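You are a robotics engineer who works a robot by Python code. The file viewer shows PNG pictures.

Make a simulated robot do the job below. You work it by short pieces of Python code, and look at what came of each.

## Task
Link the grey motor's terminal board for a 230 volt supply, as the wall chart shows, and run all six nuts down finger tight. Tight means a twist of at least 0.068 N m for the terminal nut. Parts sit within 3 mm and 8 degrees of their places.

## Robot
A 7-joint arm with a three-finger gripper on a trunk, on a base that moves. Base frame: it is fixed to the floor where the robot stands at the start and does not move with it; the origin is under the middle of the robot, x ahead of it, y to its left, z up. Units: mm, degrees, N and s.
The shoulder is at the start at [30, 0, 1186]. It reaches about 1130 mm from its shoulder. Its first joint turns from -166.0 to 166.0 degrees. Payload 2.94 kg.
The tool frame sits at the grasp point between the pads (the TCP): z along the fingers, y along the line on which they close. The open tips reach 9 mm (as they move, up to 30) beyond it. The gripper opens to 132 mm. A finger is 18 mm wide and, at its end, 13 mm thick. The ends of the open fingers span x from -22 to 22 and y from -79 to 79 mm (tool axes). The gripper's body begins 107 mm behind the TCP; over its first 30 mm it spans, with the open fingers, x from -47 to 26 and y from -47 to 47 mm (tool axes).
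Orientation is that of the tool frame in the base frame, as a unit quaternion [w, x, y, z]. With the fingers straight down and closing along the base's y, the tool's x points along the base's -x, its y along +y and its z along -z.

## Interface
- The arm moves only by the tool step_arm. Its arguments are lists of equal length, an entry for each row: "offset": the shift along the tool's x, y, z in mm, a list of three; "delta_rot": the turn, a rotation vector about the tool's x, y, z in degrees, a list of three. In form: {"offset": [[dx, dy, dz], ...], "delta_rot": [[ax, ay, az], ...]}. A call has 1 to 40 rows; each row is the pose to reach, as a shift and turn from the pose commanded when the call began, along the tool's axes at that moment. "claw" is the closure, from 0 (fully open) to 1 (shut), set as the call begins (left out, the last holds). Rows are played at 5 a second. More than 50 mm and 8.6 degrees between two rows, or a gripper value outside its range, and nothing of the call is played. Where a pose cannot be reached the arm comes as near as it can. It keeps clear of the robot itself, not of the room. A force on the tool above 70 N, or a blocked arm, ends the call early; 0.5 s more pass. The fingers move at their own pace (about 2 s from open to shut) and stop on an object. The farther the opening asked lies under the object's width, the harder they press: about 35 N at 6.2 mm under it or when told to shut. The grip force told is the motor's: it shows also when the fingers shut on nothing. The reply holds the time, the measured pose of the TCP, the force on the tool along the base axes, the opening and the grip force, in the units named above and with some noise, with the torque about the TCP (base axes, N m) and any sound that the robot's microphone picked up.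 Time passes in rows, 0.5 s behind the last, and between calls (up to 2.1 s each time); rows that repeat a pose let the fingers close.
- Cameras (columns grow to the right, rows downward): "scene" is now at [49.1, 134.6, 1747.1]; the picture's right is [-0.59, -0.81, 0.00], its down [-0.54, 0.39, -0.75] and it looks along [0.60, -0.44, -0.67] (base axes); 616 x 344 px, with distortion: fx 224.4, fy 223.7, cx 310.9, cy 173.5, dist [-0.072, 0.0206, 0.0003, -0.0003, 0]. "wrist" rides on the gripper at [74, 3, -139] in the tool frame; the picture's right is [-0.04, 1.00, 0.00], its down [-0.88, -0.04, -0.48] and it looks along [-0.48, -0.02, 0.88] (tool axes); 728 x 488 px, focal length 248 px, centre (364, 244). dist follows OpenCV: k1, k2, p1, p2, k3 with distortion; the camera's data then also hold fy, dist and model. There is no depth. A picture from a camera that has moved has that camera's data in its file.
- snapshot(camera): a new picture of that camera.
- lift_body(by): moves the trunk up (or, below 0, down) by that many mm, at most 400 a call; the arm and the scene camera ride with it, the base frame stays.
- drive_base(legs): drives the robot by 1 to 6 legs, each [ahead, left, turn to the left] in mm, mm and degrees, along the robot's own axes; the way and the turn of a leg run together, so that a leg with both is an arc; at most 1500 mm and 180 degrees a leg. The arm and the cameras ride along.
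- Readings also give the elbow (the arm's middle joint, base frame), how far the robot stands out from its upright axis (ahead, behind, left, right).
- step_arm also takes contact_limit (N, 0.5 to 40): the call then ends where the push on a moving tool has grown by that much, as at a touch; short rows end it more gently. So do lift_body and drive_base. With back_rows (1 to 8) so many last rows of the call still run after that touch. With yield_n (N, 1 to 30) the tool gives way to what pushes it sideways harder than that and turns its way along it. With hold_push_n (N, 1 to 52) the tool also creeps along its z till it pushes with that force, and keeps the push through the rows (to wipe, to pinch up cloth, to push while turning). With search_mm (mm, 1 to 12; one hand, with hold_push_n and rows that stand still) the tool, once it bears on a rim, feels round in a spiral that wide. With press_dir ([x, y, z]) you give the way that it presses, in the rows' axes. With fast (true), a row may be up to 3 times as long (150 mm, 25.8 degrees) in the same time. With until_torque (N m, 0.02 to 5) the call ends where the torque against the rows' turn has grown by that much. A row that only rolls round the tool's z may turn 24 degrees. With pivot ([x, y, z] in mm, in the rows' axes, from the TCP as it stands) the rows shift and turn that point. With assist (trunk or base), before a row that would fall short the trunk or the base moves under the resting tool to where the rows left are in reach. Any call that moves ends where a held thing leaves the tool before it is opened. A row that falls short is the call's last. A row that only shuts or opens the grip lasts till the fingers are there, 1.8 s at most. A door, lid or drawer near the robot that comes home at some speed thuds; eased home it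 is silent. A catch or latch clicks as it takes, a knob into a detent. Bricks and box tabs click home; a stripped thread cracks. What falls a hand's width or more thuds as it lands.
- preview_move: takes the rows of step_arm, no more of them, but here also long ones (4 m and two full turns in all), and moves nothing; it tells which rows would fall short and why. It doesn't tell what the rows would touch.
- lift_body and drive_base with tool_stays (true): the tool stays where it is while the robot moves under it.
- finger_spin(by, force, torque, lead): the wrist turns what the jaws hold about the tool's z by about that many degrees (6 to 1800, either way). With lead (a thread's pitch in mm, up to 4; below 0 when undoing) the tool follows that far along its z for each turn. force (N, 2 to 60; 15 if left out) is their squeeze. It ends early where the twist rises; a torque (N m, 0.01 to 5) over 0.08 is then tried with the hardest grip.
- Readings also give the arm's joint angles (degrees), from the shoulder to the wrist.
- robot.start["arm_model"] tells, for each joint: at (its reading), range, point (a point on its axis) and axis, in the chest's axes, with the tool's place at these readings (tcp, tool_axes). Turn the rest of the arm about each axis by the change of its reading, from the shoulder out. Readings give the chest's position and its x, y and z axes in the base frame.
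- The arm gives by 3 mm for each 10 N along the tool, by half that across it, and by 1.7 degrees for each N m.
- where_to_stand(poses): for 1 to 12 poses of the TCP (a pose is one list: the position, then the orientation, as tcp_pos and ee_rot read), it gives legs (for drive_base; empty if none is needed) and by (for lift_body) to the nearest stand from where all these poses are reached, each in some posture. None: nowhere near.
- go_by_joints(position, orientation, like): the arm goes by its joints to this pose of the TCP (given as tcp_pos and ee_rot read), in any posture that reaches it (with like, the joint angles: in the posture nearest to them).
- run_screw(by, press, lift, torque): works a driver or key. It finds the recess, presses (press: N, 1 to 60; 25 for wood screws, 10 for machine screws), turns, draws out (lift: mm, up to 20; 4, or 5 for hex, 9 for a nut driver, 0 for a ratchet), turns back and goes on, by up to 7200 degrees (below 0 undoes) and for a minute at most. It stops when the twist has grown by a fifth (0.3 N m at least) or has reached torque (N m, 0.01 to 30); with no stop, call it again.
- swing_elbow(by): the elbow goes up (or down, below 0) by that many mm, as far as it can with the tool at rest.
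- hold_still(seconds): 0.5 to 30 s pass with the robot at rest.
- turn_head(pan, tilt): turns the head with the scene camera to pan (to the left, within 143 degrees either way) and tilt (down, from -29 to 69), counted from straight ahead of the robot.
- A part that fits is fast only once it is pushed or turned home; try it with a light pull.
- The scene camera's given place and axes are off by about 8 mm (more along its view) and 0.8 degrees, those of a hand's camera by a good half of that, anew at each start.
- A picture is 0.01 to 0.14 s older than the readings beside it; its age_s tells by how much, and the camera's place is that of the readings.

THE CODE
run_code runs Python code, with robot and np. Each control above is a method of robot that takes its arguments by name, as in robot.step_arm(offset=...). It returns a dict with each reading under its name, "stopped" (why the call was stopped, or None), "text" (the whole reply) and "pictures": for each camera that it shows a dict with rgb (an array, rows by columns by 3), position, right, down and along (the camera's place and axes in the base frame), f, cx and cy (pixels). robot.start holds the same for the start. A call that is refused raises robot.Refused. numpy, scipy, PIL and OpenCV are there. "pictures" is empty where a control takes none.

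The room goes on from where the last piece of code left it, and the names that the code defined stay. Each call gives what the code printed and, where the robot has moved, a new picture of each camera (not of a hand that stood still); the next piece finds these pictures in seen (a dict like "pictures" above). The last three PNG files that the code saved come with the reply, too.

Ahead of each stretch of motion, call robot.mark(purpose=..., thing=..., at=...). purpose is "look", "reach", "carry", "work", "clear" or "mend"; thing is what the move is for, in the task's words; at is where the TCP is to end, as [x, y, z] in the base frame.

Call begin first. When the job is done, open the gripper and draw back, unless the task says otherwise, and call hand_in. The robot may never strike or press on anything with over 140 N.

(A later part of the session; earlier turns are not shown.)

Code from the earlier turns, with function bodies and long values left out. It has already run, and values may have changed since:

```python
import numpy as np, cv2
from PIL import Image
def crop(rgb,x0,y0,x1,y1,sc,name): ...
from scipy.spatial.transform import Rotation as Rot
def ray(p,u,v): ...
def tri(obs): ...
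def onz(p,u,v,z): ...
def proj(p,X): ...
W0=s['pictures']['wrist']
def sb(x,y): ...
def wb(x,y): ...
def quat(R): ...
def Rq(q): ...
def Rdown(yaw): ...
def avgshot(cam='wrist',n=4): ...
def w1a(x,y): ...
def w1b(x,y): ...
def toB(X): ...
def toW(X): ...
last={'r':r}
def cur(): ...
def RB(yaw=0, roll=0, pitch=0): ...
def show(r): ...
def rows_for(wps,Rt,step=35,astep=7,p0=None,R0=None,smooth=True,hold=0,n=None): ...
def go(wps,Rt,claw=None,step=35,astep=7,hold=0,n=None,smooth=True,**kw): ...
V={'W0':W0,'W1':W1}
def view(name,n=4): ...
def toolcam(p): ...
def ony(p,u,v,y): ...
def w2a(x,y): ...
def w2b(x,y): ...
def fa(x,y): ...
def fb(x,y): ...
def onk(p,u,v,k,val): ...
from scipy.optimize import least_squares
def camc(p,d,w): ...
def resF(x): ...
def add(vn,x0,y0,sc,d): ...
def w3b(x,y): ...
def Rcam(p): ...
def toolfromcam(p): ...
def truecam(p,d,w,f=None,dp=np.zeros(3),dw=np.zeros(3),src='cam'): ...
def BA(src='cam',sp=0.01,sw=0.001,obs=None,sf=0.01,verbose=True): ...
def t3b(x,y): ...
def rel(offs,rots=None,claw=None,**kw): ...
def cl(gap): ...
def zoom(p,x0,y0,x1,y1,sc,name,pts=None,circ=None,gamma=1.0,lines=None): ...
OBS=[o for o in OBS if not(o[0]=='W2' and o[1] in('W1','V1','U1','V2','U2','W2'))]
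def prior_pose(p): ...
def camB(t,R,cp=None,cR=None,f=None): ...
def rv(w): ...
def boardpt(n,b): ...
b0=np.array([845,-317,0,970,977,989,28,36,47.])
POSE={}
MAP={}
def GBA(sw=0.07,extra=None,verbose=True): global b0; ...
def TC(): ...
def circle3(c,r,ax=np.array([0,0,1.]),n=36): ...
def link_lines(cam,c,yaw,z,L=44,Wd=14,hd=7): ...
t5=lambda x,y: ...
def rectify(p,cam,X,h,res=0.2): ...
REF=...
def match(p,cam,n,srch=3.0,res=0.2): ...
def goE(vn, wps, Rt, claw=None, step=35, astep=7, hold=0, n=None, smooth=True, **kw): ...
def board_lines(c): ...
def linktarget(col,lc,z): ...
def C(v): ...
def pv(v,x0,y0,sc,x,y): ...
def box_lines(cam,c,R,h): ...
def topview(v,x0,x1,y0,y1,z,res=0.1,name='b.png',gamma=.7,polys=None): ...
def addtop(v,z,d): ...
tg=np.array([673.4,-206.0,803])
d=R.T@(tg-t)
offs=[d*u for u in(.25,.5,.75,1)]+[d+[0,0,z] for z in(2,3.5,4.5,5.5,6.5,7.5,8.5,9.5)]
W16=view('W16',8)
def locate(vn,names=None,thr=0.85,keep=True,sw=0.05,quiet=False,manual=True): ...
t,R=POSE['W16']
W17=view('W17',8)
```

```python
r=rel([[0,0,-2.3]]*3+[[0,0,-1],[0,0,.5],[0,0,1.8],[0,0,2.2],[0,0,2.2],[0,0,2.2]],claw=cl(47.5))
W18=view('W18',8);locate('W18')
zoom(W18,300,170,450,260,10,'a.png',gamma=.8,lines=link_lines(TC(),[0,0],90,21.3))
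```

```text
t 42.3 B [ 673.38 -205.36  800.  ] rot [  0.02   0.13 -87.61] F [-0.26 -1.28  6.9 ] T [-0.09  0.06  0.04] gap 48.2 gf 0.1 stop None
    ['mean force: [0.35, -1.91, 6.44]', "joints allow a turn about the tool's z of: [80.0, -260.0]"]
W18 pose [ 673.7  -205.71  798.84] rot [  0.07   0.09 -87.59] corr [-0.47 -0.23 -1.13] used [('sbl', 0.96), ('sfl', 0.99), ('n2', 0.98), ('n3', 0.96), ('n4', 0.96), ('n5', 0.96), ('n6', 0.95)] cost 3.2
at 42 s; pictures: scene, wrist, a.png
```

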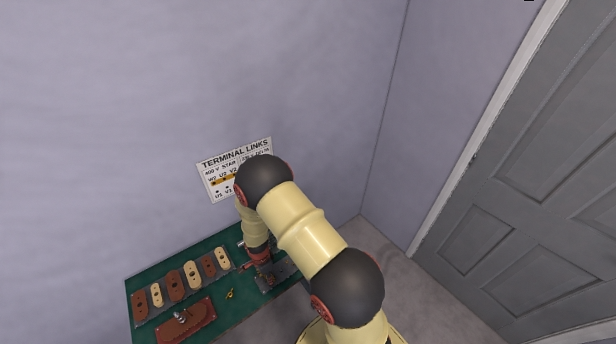

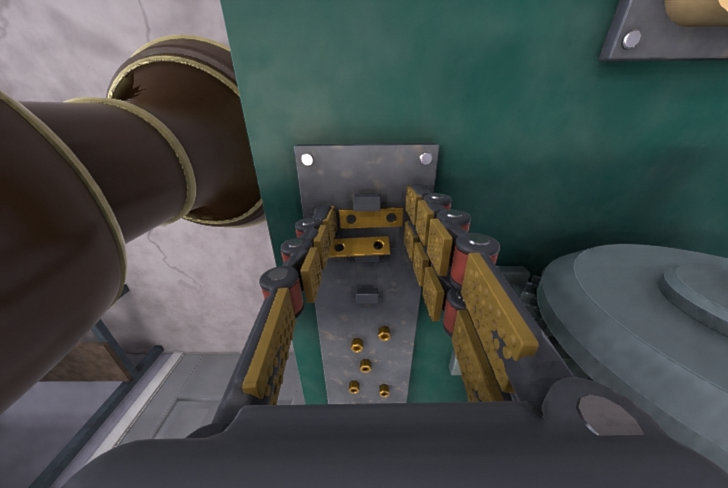

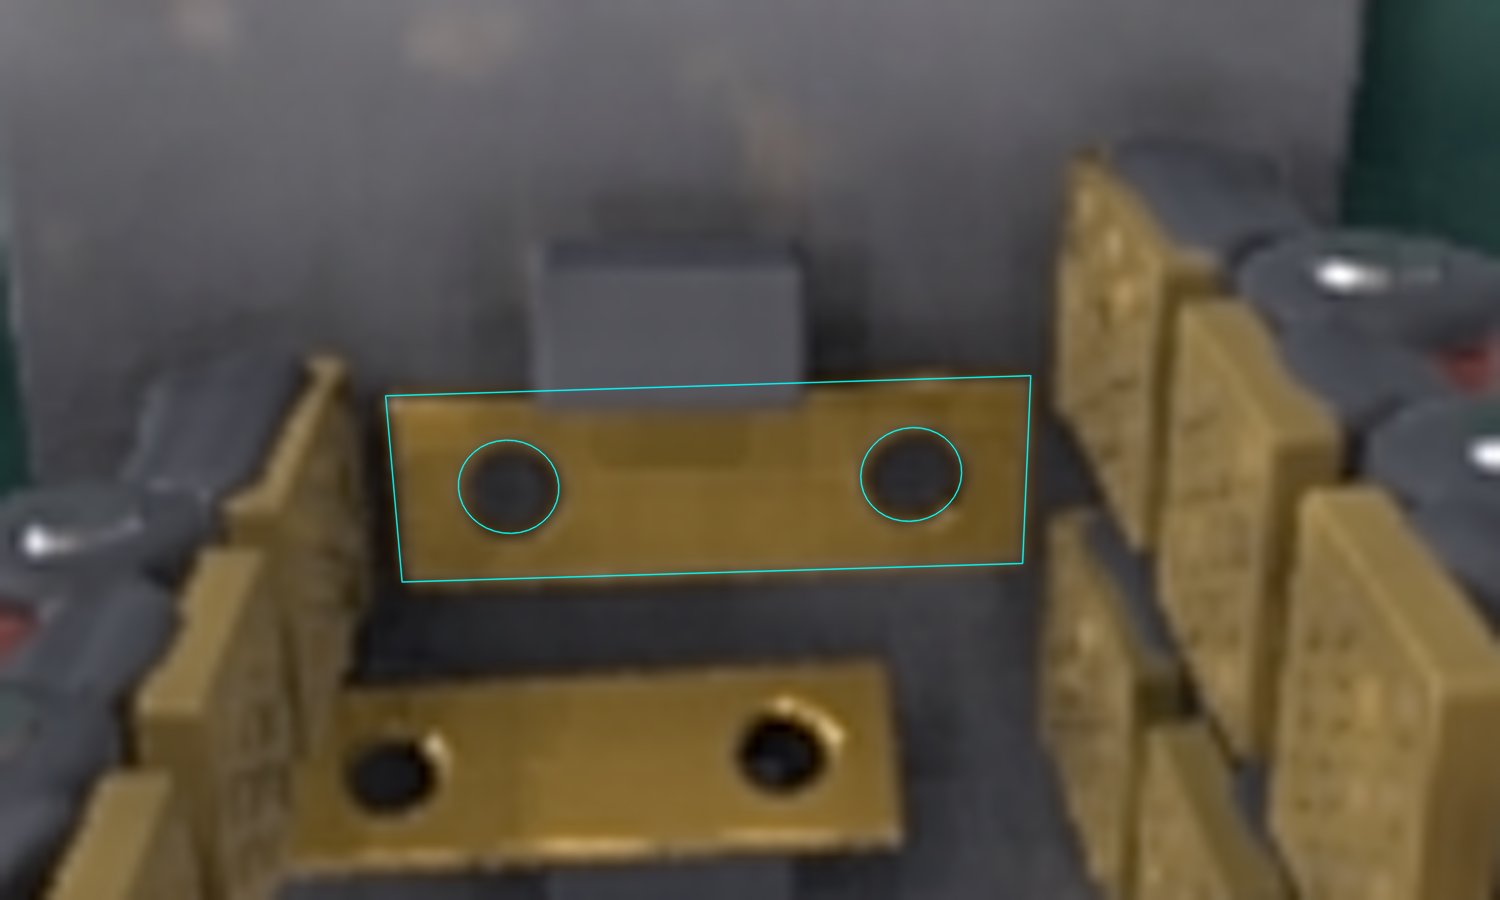

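```python
r=rel([[0,0,0]]*4,claw=cl(41.6))
W19=view('W19',8);locate('W19')
zoom(W19,300,170,450,260,10,'a.png',gamma=.8,lines=link_lines(TC(),[0,0],90,21.3))
```

```text
t 43.7 B [ 674.16 -205.17  801.8 ] rot [  0.     0.   -87.77] F [-1.43 -0.63 12.  ] T [ 0.01 -0.   -0.01] gap 38.3 gf 0.5 stop None
    ['mean force: [-0.43, -1.51, 9.81]', "joints allow a turn about the tool's z of: [80.0, -260.0]"]
W19 pose [ 674.1  -205.31  800.79] rot [ -0.02  -0.07 -87.63] corr [-0.69 -0.62 -0.41] used [('sbl', 0.96), ('sfl', 0.99), ('n2', 0.96), ('n3', 0.95), ('n4', 0.95), ('n5', 0.95), ('n6', 0.94)] cost 6.5
at 44 s; pictures: scene, wrist, a.png
```

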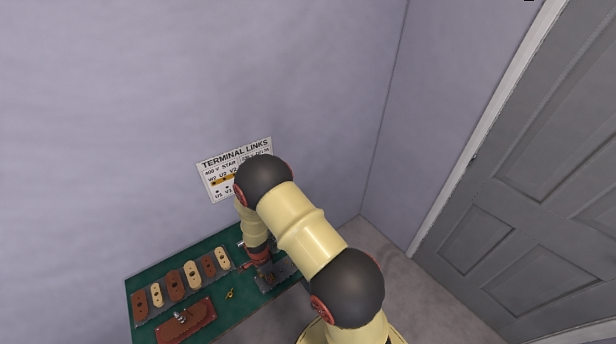

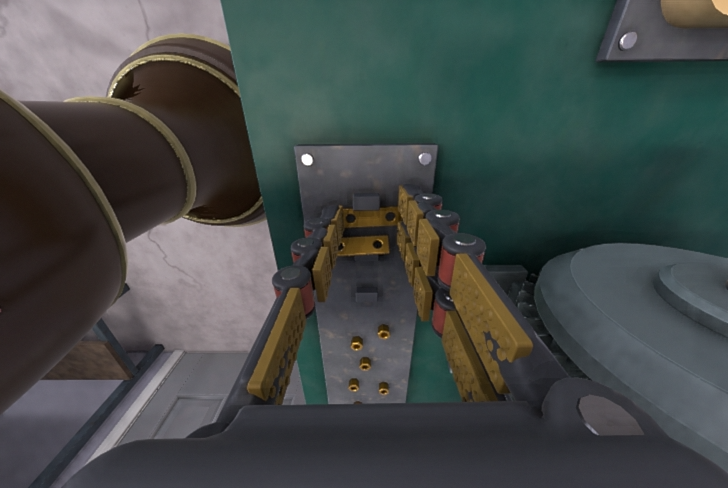

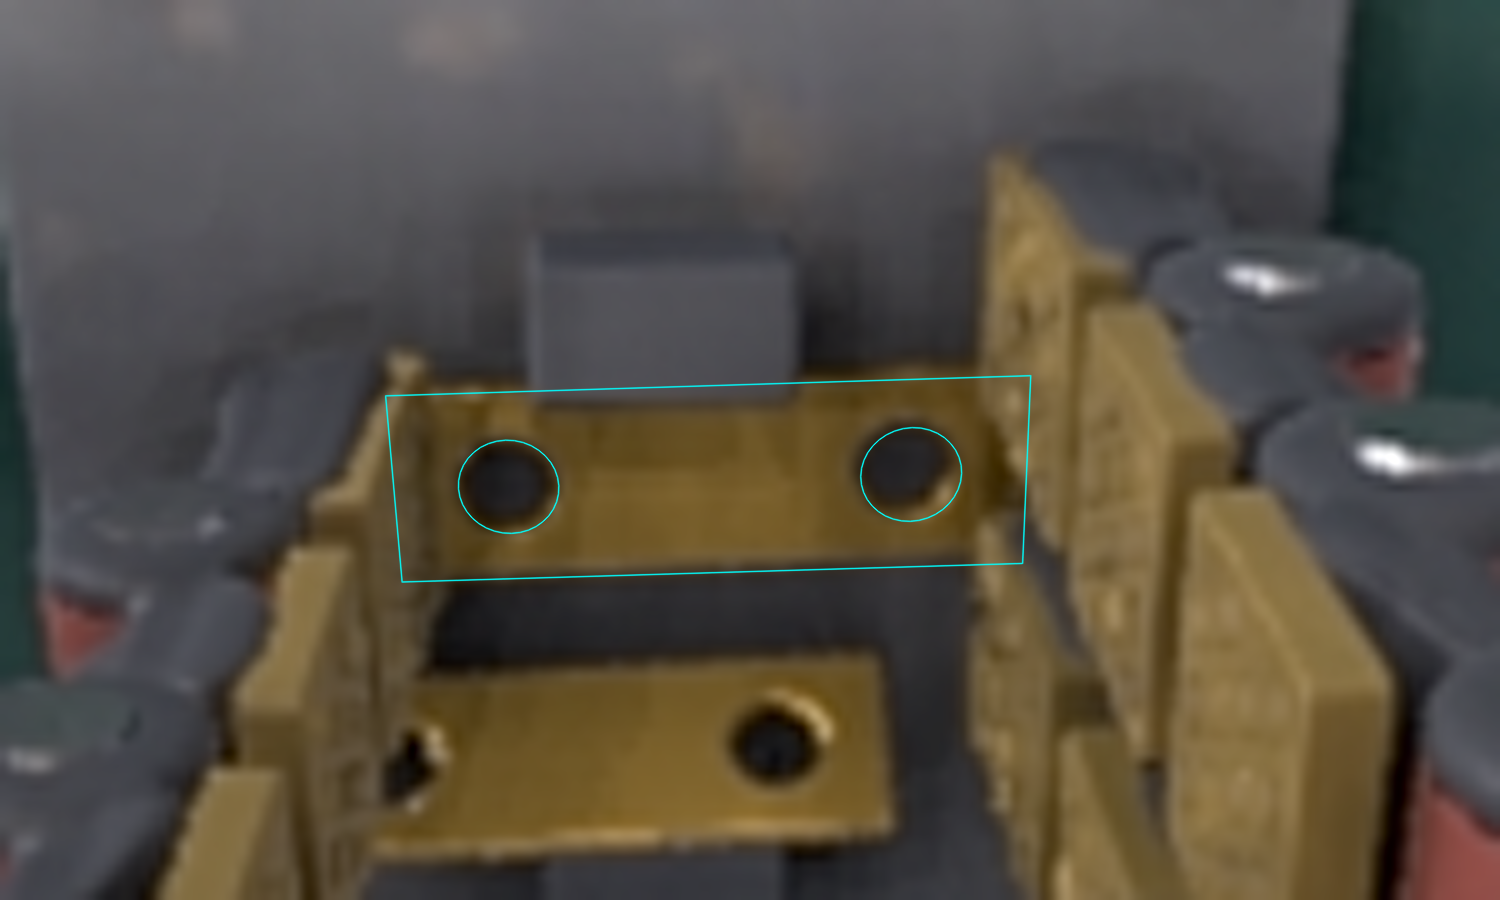

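```python
r=rel([[0,0,-3.6]]*3+[[0,-0.5,-2.2],[0,-.5,-1.2],[0,-.5,-1.2],[0,-.5,-1.2]],claw=cl(47))
r=rel([[0,0,0]]*6,hold_push_n=1.5)
W20=view('W20',8);locate('W20')
zoom(W20,300,170,450,260,10,'a.png',gamma=.8,lines=link_lines(TC(),[0,0],90,21.3))
```

```text
t 45.3 B [ 674.5  -206.52  800.1 ] rot [  0.09  -0.27 -87.61] F [1.68 1.5  4.8 ] T [-0.04 -0.17  0.02] gap 47.5 gf 0.6 stop None
    ['mean force: [1.14, 0.46, 5.26]', "joints allow a turn about the tool's z of: [80.0, -260.0]"]
t 46.8 B [ 673.63 -205.95  800.7 ] rot [ -0.02  -0.13 -87.61] F [ 0.1  -0.03  2.9 ] T [-0.   -0.05  0.  ] gap 47.3 gf 0.2 stop None
    ['mean force: [0.03, 0.92, 3.09]', "joints allow a turn about the tool's z of: [80.0, -260.0]"]
W20 pose [ 672.74 -205.63  800.3 ] rot [  0.05  -0.03 -87.58] corr [-1.17  0.02 -0.57] used [('sbl', 0.95), ('sfl', 0.99), ('n2', 0.93), ('n3', 0.92), ('n4', 0.98), ('n5', 0.96), ('n6', 0.97)] cost 4.7
at 47 s; pictures: scene, wrist, a.png
```

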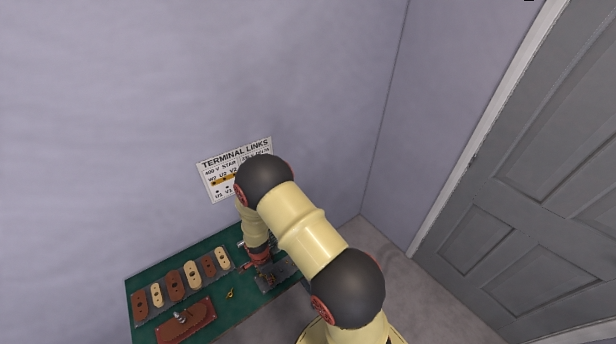

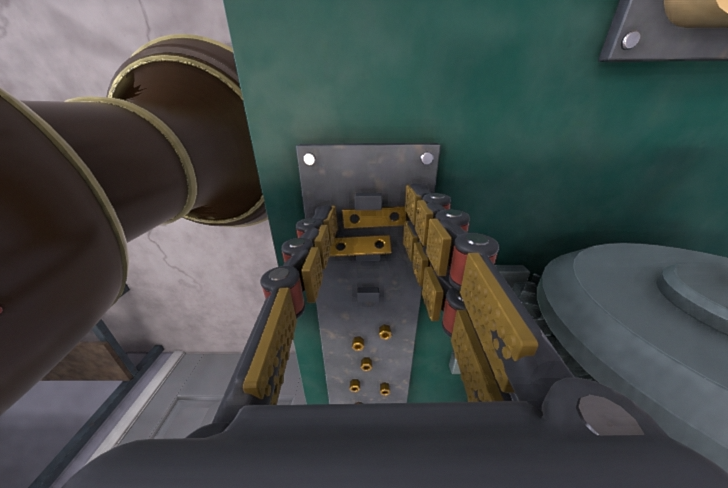

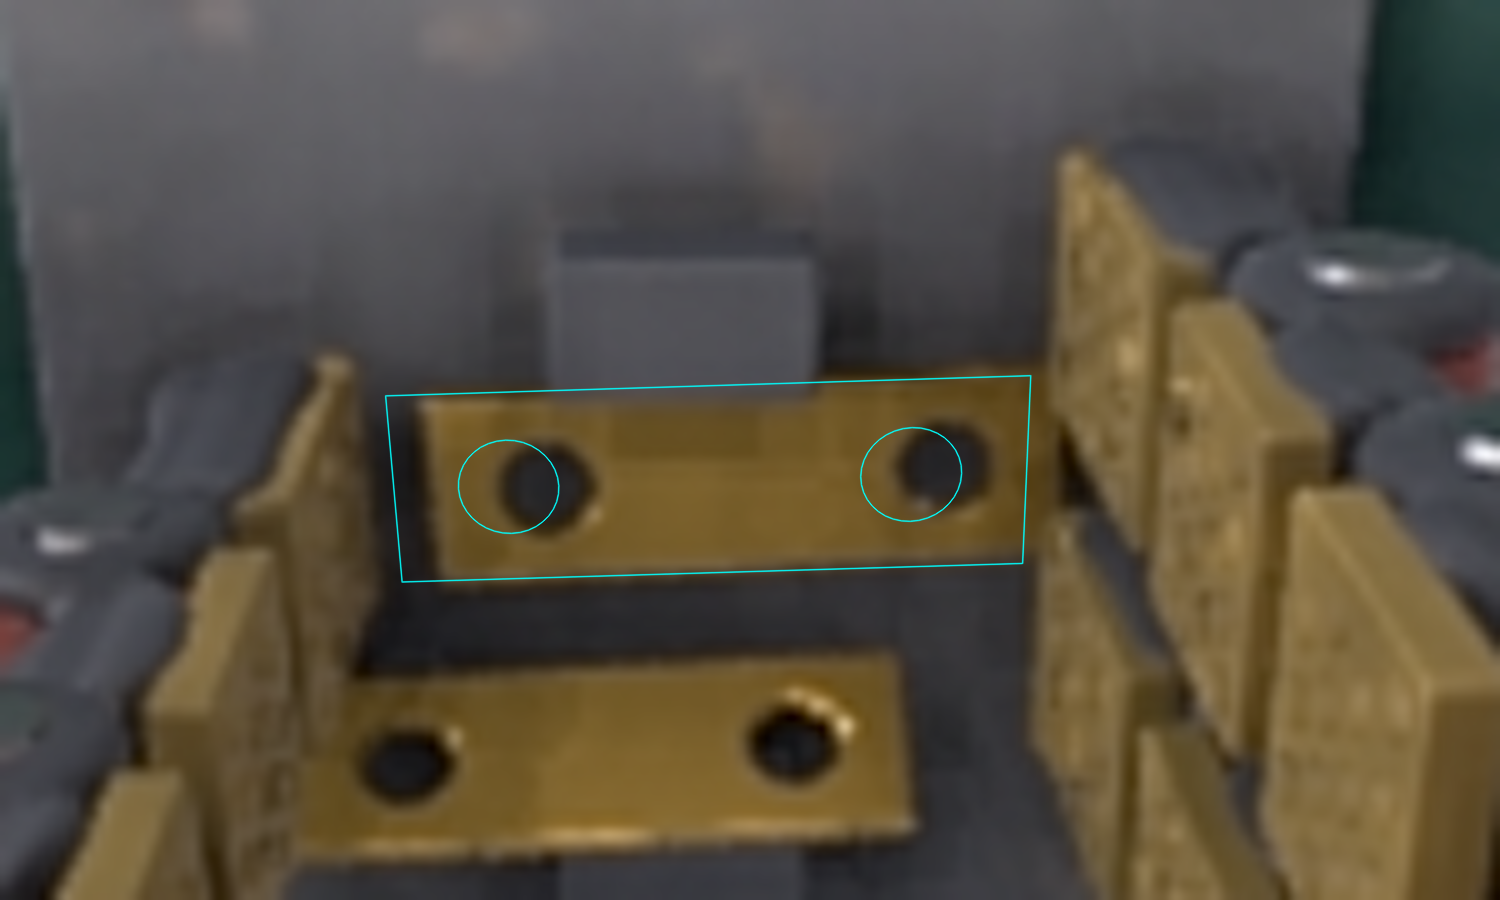

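```python
r=rel([[0,0,-2],[0.2,2.4,-2],[0.2,2.4,-1],[0.2,2.4,0.5],[0.2,2.4,1.2],[0.2,2.4,1.2],[0.2,2.4,1.2]])
W21=view('W21',8);locate('W21')
zoom(W21,300,170,450,260,10,'a.png',gamma=.8,lines=link_lines(TC(),[0,0],90,21.3))
```

```text
t 48.3 B [ 676.04 -204.78  800.3 ] rot [ -0.13   0.02 -87.61] F [ 0.33 -0.3  -1.4 ] T [-0.01 -0.01  0.04] gap 47.3 gf 0.0 stop None
    ['mean force: [0.0, -0.07, 0.05]', "joints allow a turn about the tool's z of: [80.0, -260.0]"]
W21 pose [ 676.25 -205.72  799.05] rot [ -0.13   0.12 -87.6 ] corr [-0.08 -0.88 -0.63] used [('sbl', 0.97), ('sfl', 0.99), ('n2', 0.94), ('n3', 0.95), ('n4', 0.98), ('n5', 0.96), ('n6', 0.97)] cost 3.6
at 48 s; pictures: scene, wrist, a.png
```

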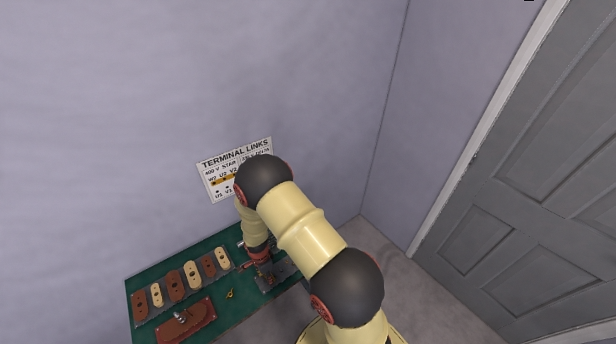

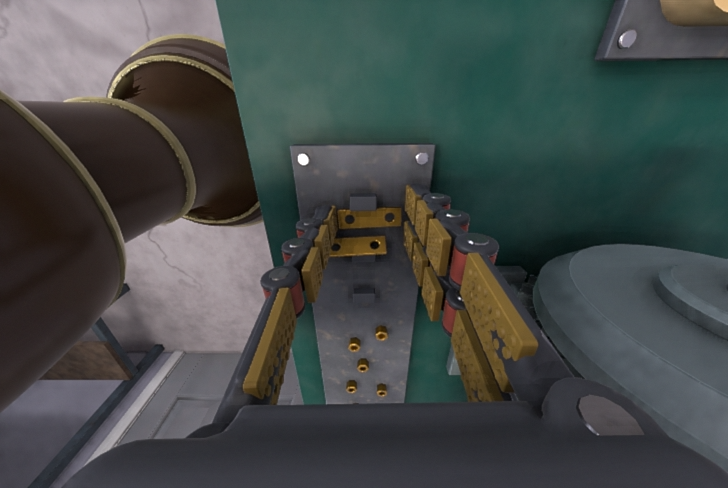

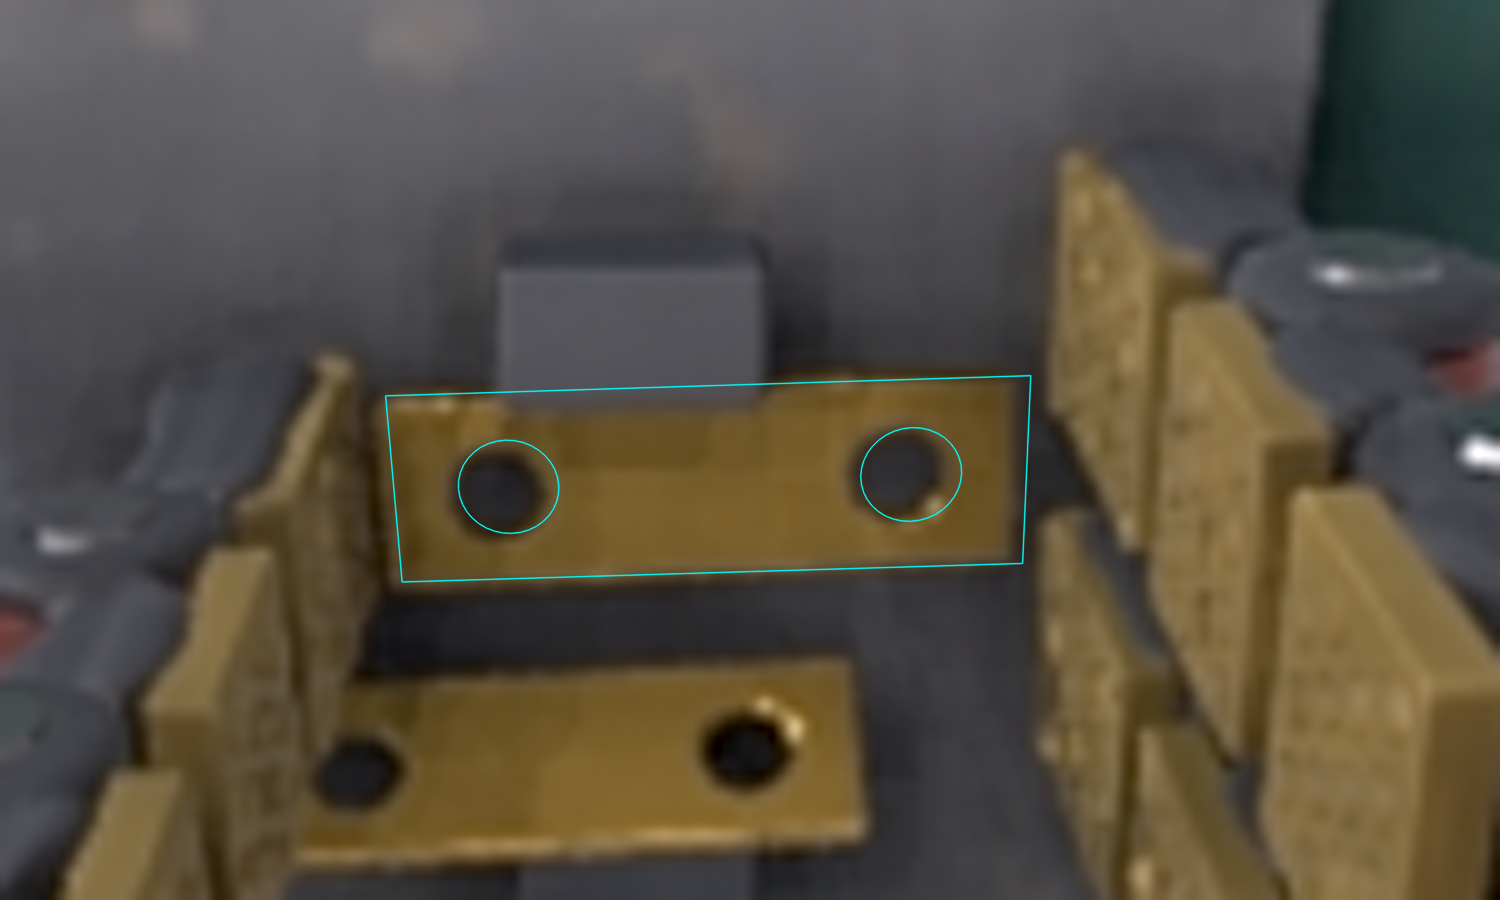

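```python
r=rel([[0,0,0.4]]*4,claw=cl(42.7))
W22=view('W22',8);locate('W22')
zoom(W22,300,170,450,260,10,'a.png',gamma=.8,lines=link_lines(TC(),[0,0],90,21.3))
```

```text
t 49.9 B [ 676.11 -205.63  800.9 ] rot [ -0.04  -0.25 -87.61] F [0.41 0.71 2.4 ] T [-0.01 -0.05  0.01] gap 43.6 gf 0.9 stop None
    ['mean force: [0.0, 0.12, 2.22]', "joints allow a turn about the tool's z of: [80.0, -260.0]"]
W22 pose [ 675.41 -205.34  798.94] rot [ -0.05  -0.13 -87.6 ] corr [-0.87 -0.15 -1.01] used [('sbl', 0.97), ('sfl', 0.99), ('n2', 0.93), ('n3', 0.95), ('n4', 0.97), ('n5', 0.94), ('n6', 0.96)] cost 4.3
at 50 s; pictures: scene, wrist, a.png
```

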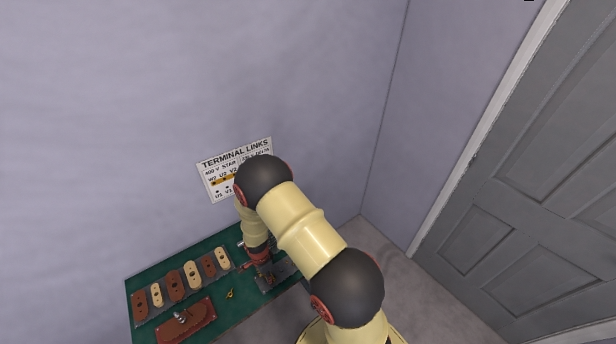

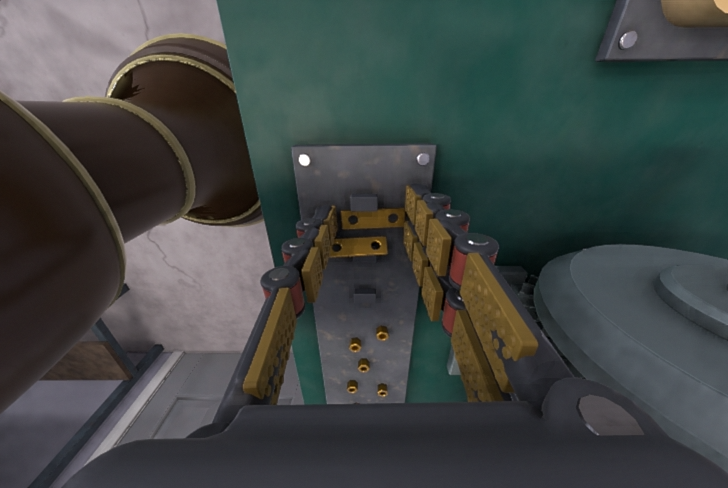

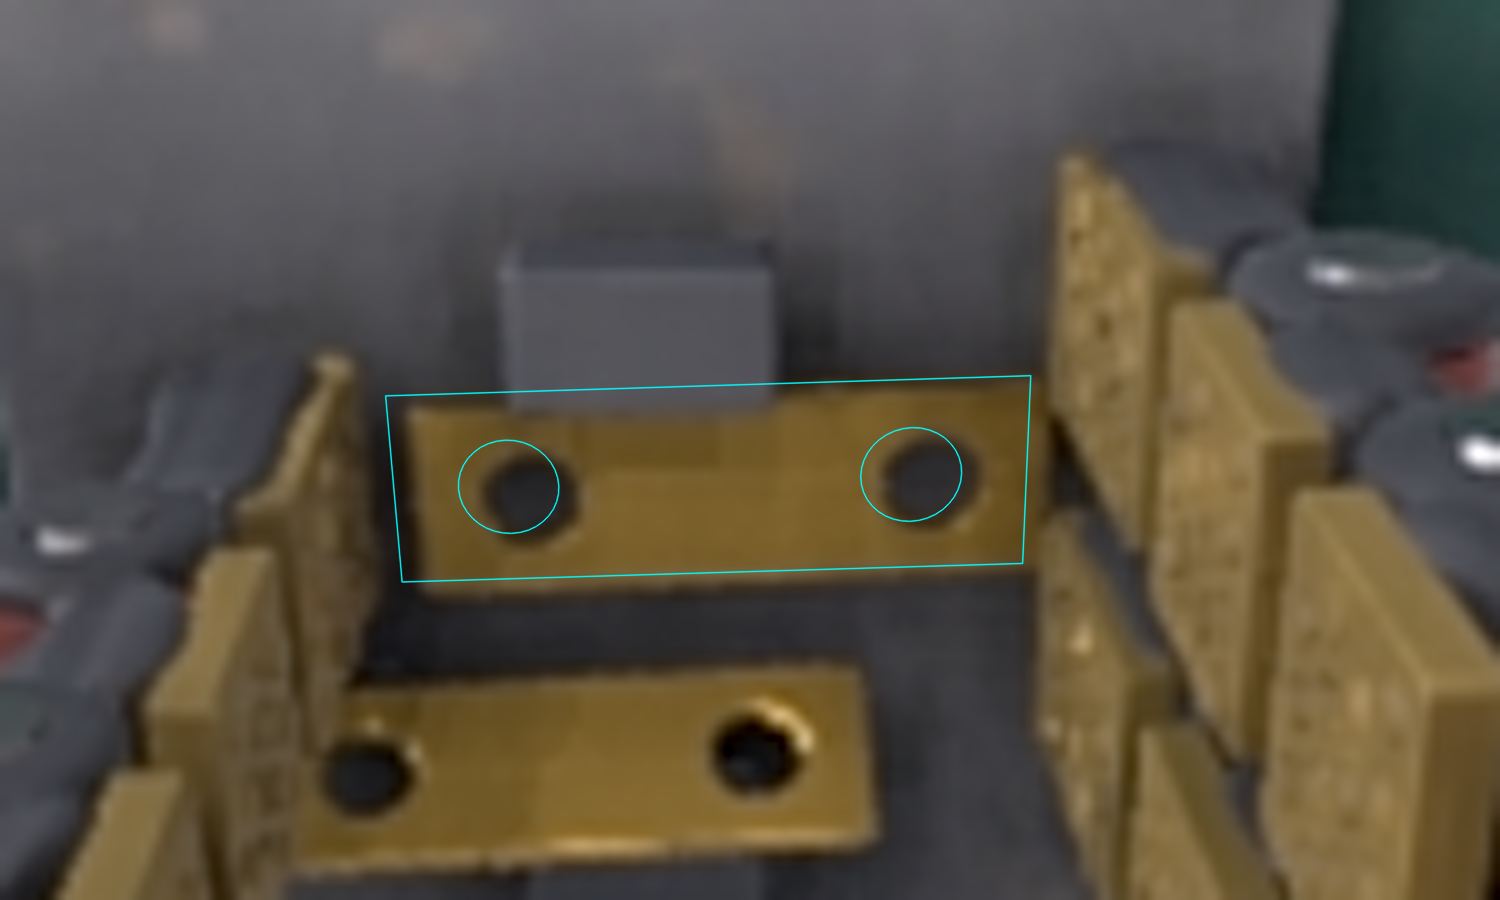

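```python
print(W22['age_s'])
r=robot.hold_still(seconds=0.6);last['r']=r;show(r)
W23=view('W23',8);locate('W23')
zoom(W23,300,170,450,260,10,'a.png',gamma=.8,lines=link_lines(TC(),[0,0],90,21.3))
```

```text
0.087
t 50.5 B [ 676.11 -205.63  800.8 ] rot [ -0.25   0.04 -87.77] F [ 0.29 -0.08  4.1 ] T [ 0.01 -0.02  0.02] gap 43.6 gf 0.6 stop None
    ['mean force: [-0.46, 0.01, 4.01]']
W23 pose [ 675.42 -205.42  799.31] rot [ -0.24   0.02 -87.63] corr [-0.66 -0.28 -0.55] used [('sbl', 0.95), ('sfl', 0.99), ('n2', 0.96), ('n3', 0.95), ('n4', 0.95), ('n5', 0.96), ('n6', 0.97)] cost 4.7
at 50 s; pictures: scene, wrist, a.png
```

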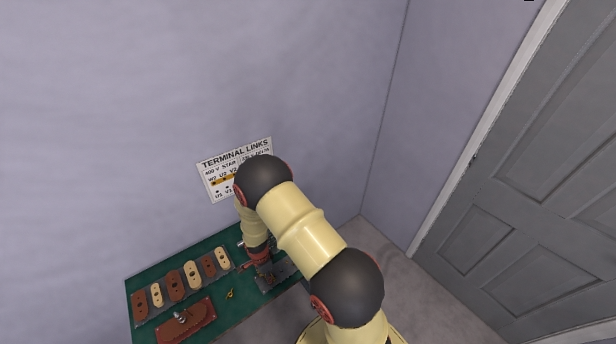

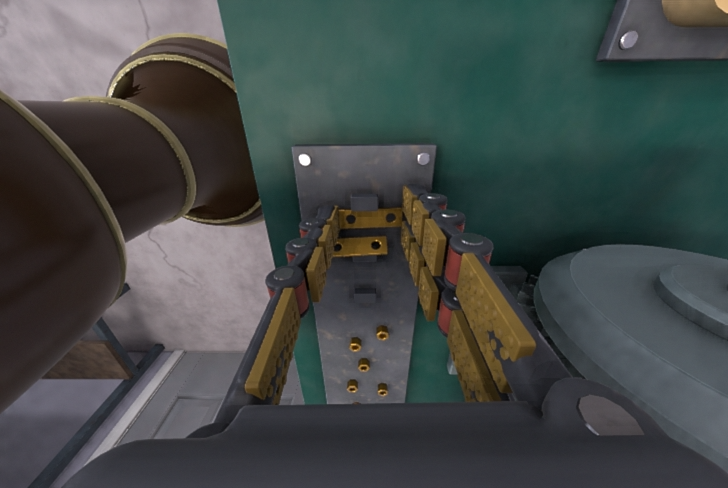

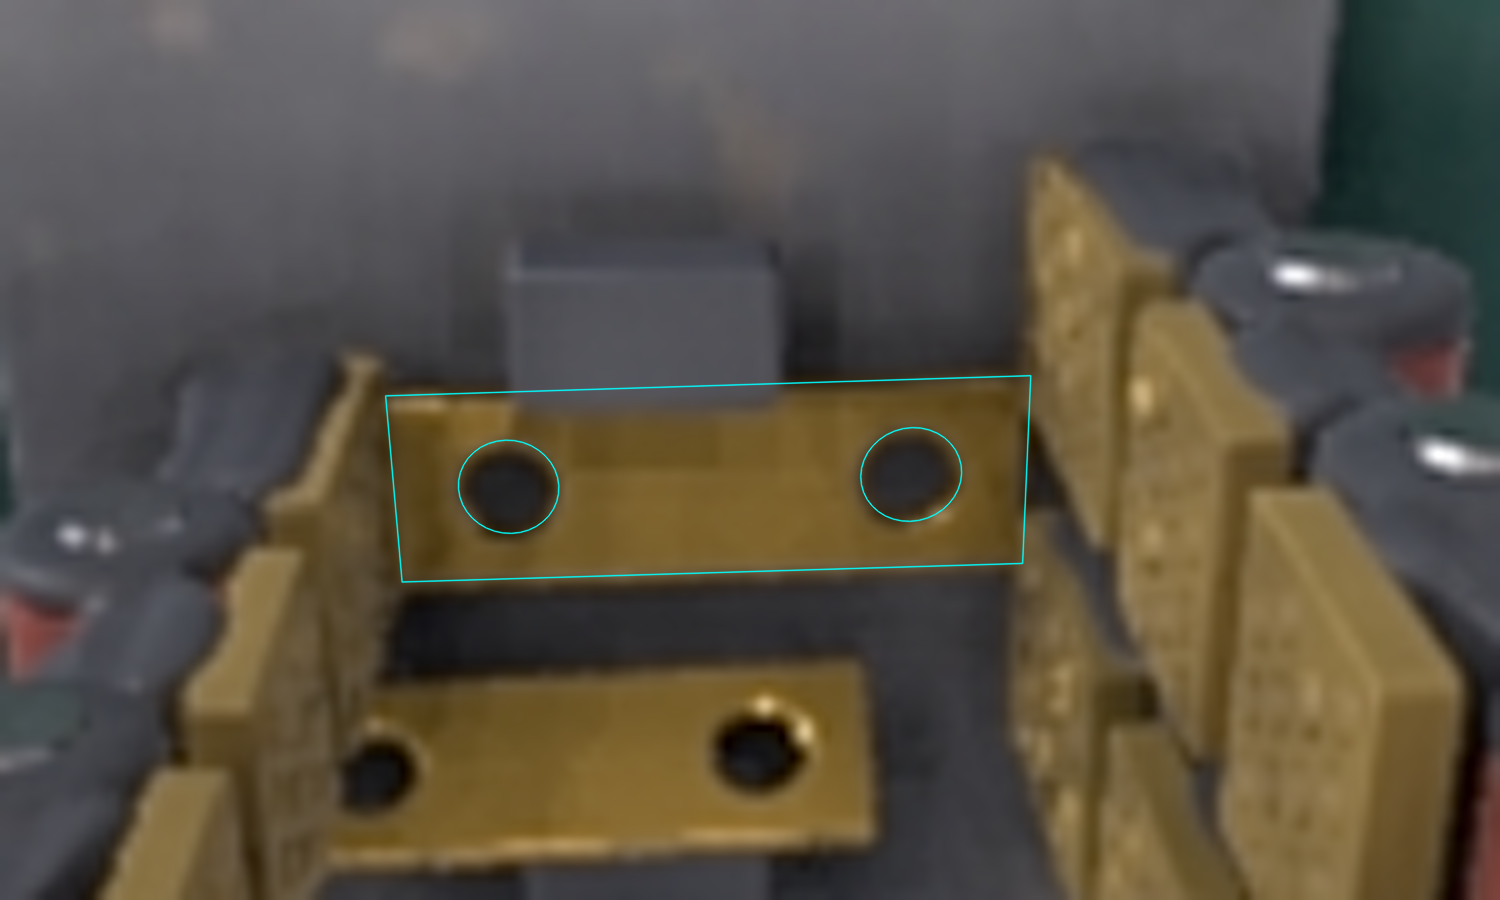

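```python
r=rel([[-.2,0,-1],[-.4,0,-2.2],[-.6,0,-3.5],[-.7,0,-5],[-.7,0,-6],[-.7,0,-6]])
W24=view('W24',8);locate('W24')
zoom(W24,300,170,450,260,10,'a.png',gamma=.8,lines=link_lines(TC(),[0,0],90,21.7))
```

```text
t 51.7 B [ 675.89 -206.4   805.4 ] rot [ -0.25   0.04 -87.77] F [ 0.51  0.69 -0.1 ] T [ 0.05 -0.02  0.01] gap 43.1 gf 0.0 stop None
    ["joints allow a turn about the tool's z of: [80.0, -260.0]"]
W24 pose [ 675.21 -206.27  804.27] rot [ -0.24   0.04 -87.61] corr [-0.67 -0.05 -0.74] used [('sbl', 0.97), ('sfl', 0.99), ('n2', 0.94), ('n3', 0.95), ('n4', 0.95), ('n5', 0.97), ('n6', 0.97)] cost 4.7
at 52 s; pictures: scene, wrist, a.png
```

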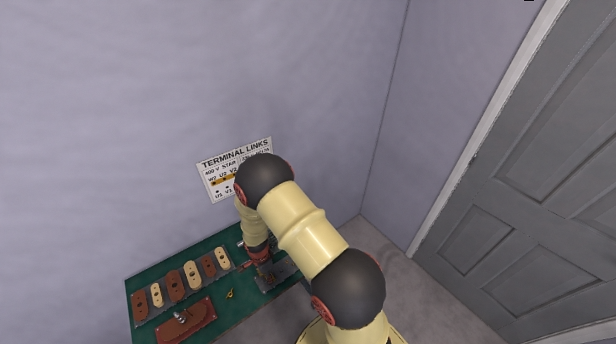

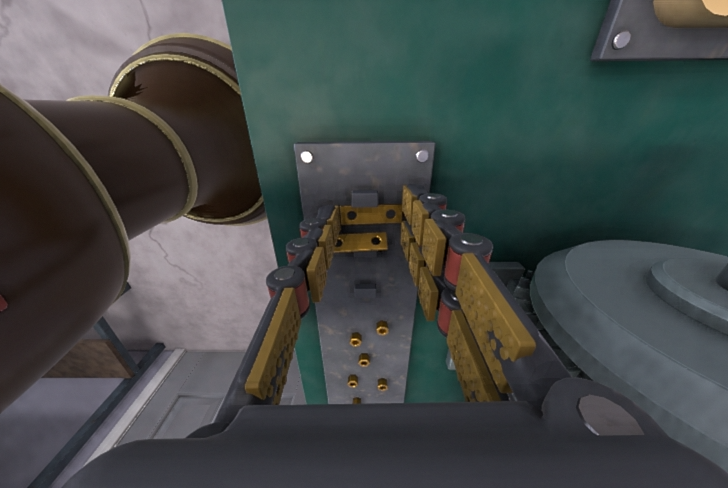

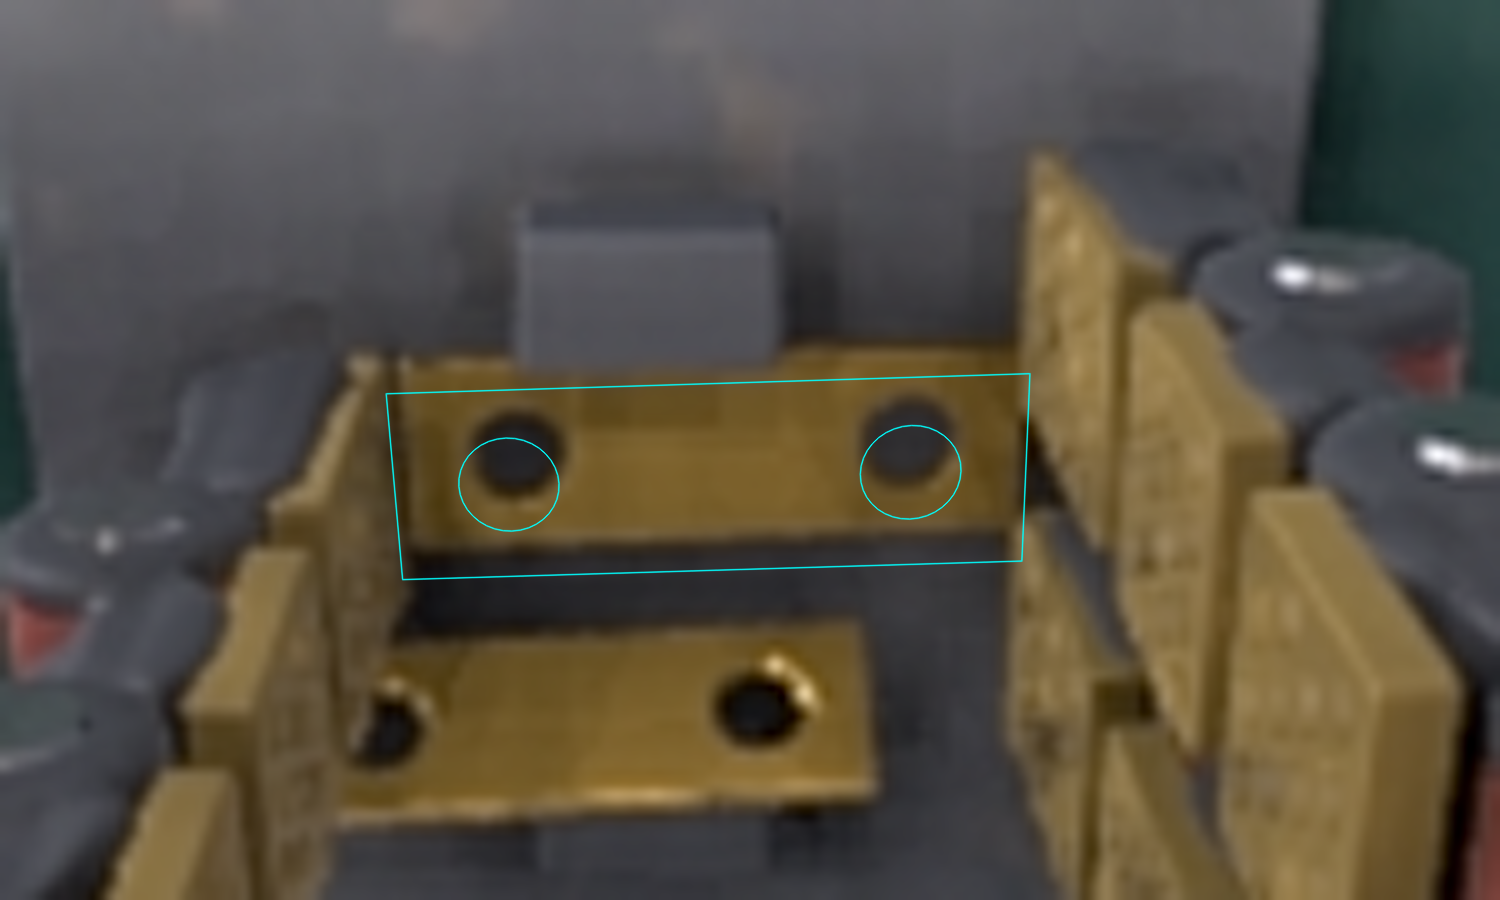

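```python
def sheet(items,sc,name,gamma=.7,h=14):
    ims=[]
    for v,u,w in items:
        u0,w0=int(u)-h,int(w)-h;p=V[v]['rgb'];pp=np.pad(p,((40,40),(40,40),(0,0)))
        a=pp[w0+40:w0+40+2*h,u0+40:u0+40+2*h].astype(np.float32)/255
        a=(np.clip(cv2.resize(a,None,fx=sc,fy=sc,interpolation=cv2.INTER_CUBIC),0,1)**gamma*255).astype(np.uint8).copy()
        cv2.putText(a,'%s %d,%d'%(v,u0,w0),(2,12),0,.45,(255,255,0),1);ims.append(a)
    Image.fromarray(np.concatenate(ims,1)).save(name)
sheet([('W1',363,130),('W2',251,115),('W3',80,112),('W5',14,115),('W14',119,95)],10,'a.png')
zoom(W0,350,235,480,310,11,'b.png',gamma=.7)
zoom(W24,280,130,450,170,9,'c.png',gamma=.7)
```

```text
at 52 s; pictures: a.png, b.png, c.png
```

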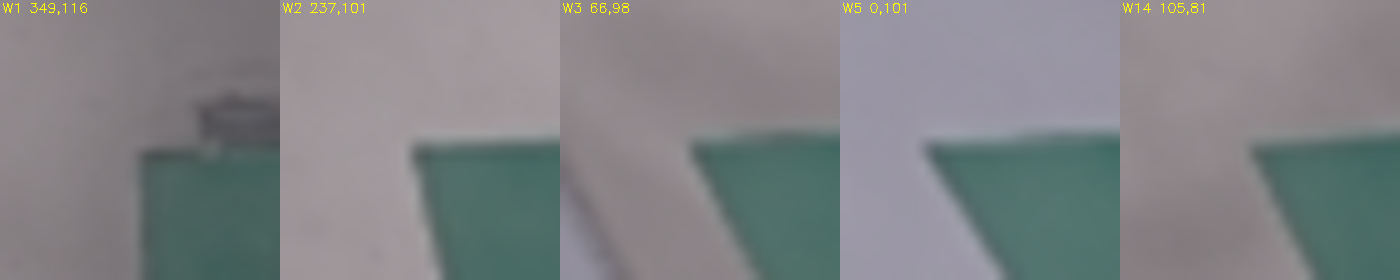

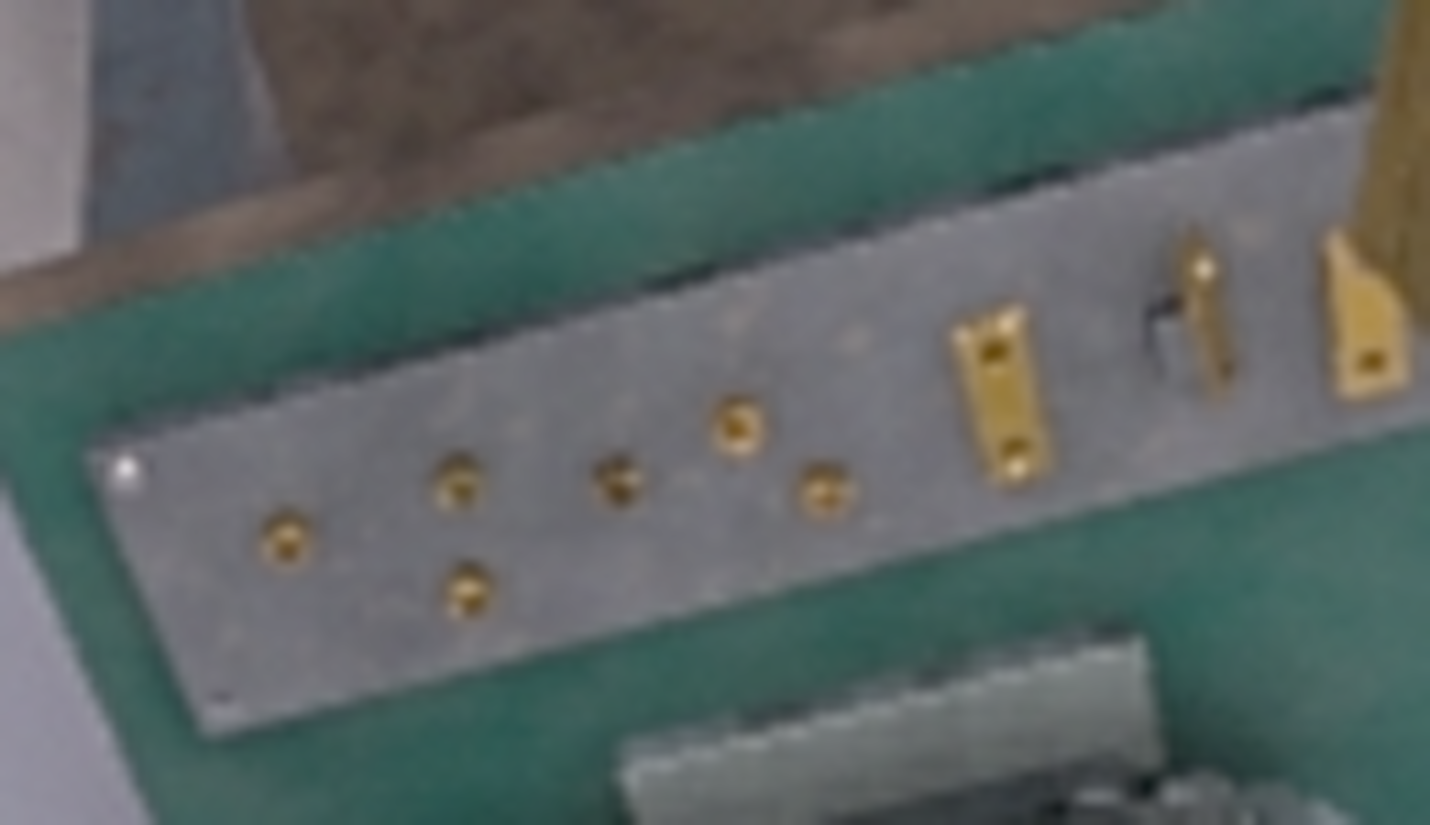

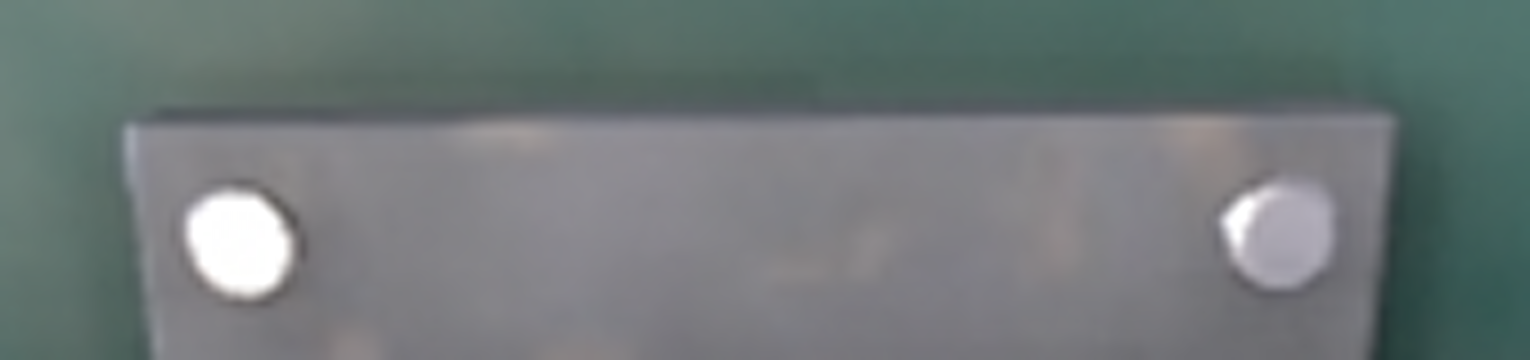

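```python
X,e=tri([pv('W1',349,116,10,138,151),pv('W2',237,101,10,411-280,144),pv('W3',66,98,10,688-560,143),pv('W5',0,101,10,921-840,143),pv('W14',105,81,10,1249-1120,147)]);print('bench corner',X,e)
print('bench front edge',[onz(C('W13'),u,v,X[2]) for u,v in[(200,110),(370,92),(600,62)]])
print('foot',tri([(C('W5'),395,303),(C('W13'),293,311)]),tri([(C('W5'),255,305),(C('W13'),176,315)]))
print('tray edge at l=-206',np.interp(-206,[MAP['tfr'][1],MAP['tfl'][1]],[MAP['tfr'][0],MAP['tfl'][0]]))
topview('W24',620,720,-260,-150,777.4)
topview('W13',590,700,-260,-150,775.2,name='a.png')
```

```text
bench corner [ 599.64 -504.42  764.48] [0.5, 0.1, 0.4, 0.3, 0.4]
bench front edge [array([ 596.8 , -294.78,  764.48]), array([ 596.4 , -186.91,  764.48]), array([593.09, -52.25, 764.48])]
foot (array([ 733.07, -256.  ,  802.01]), [0.8, 0.8]) (array([ 757.43, -379.61,  772.07]), [0.0, 0.0])
tray edge at l=-206 626.2602704550228
at 52 s; pictures: b.png, a.png
```

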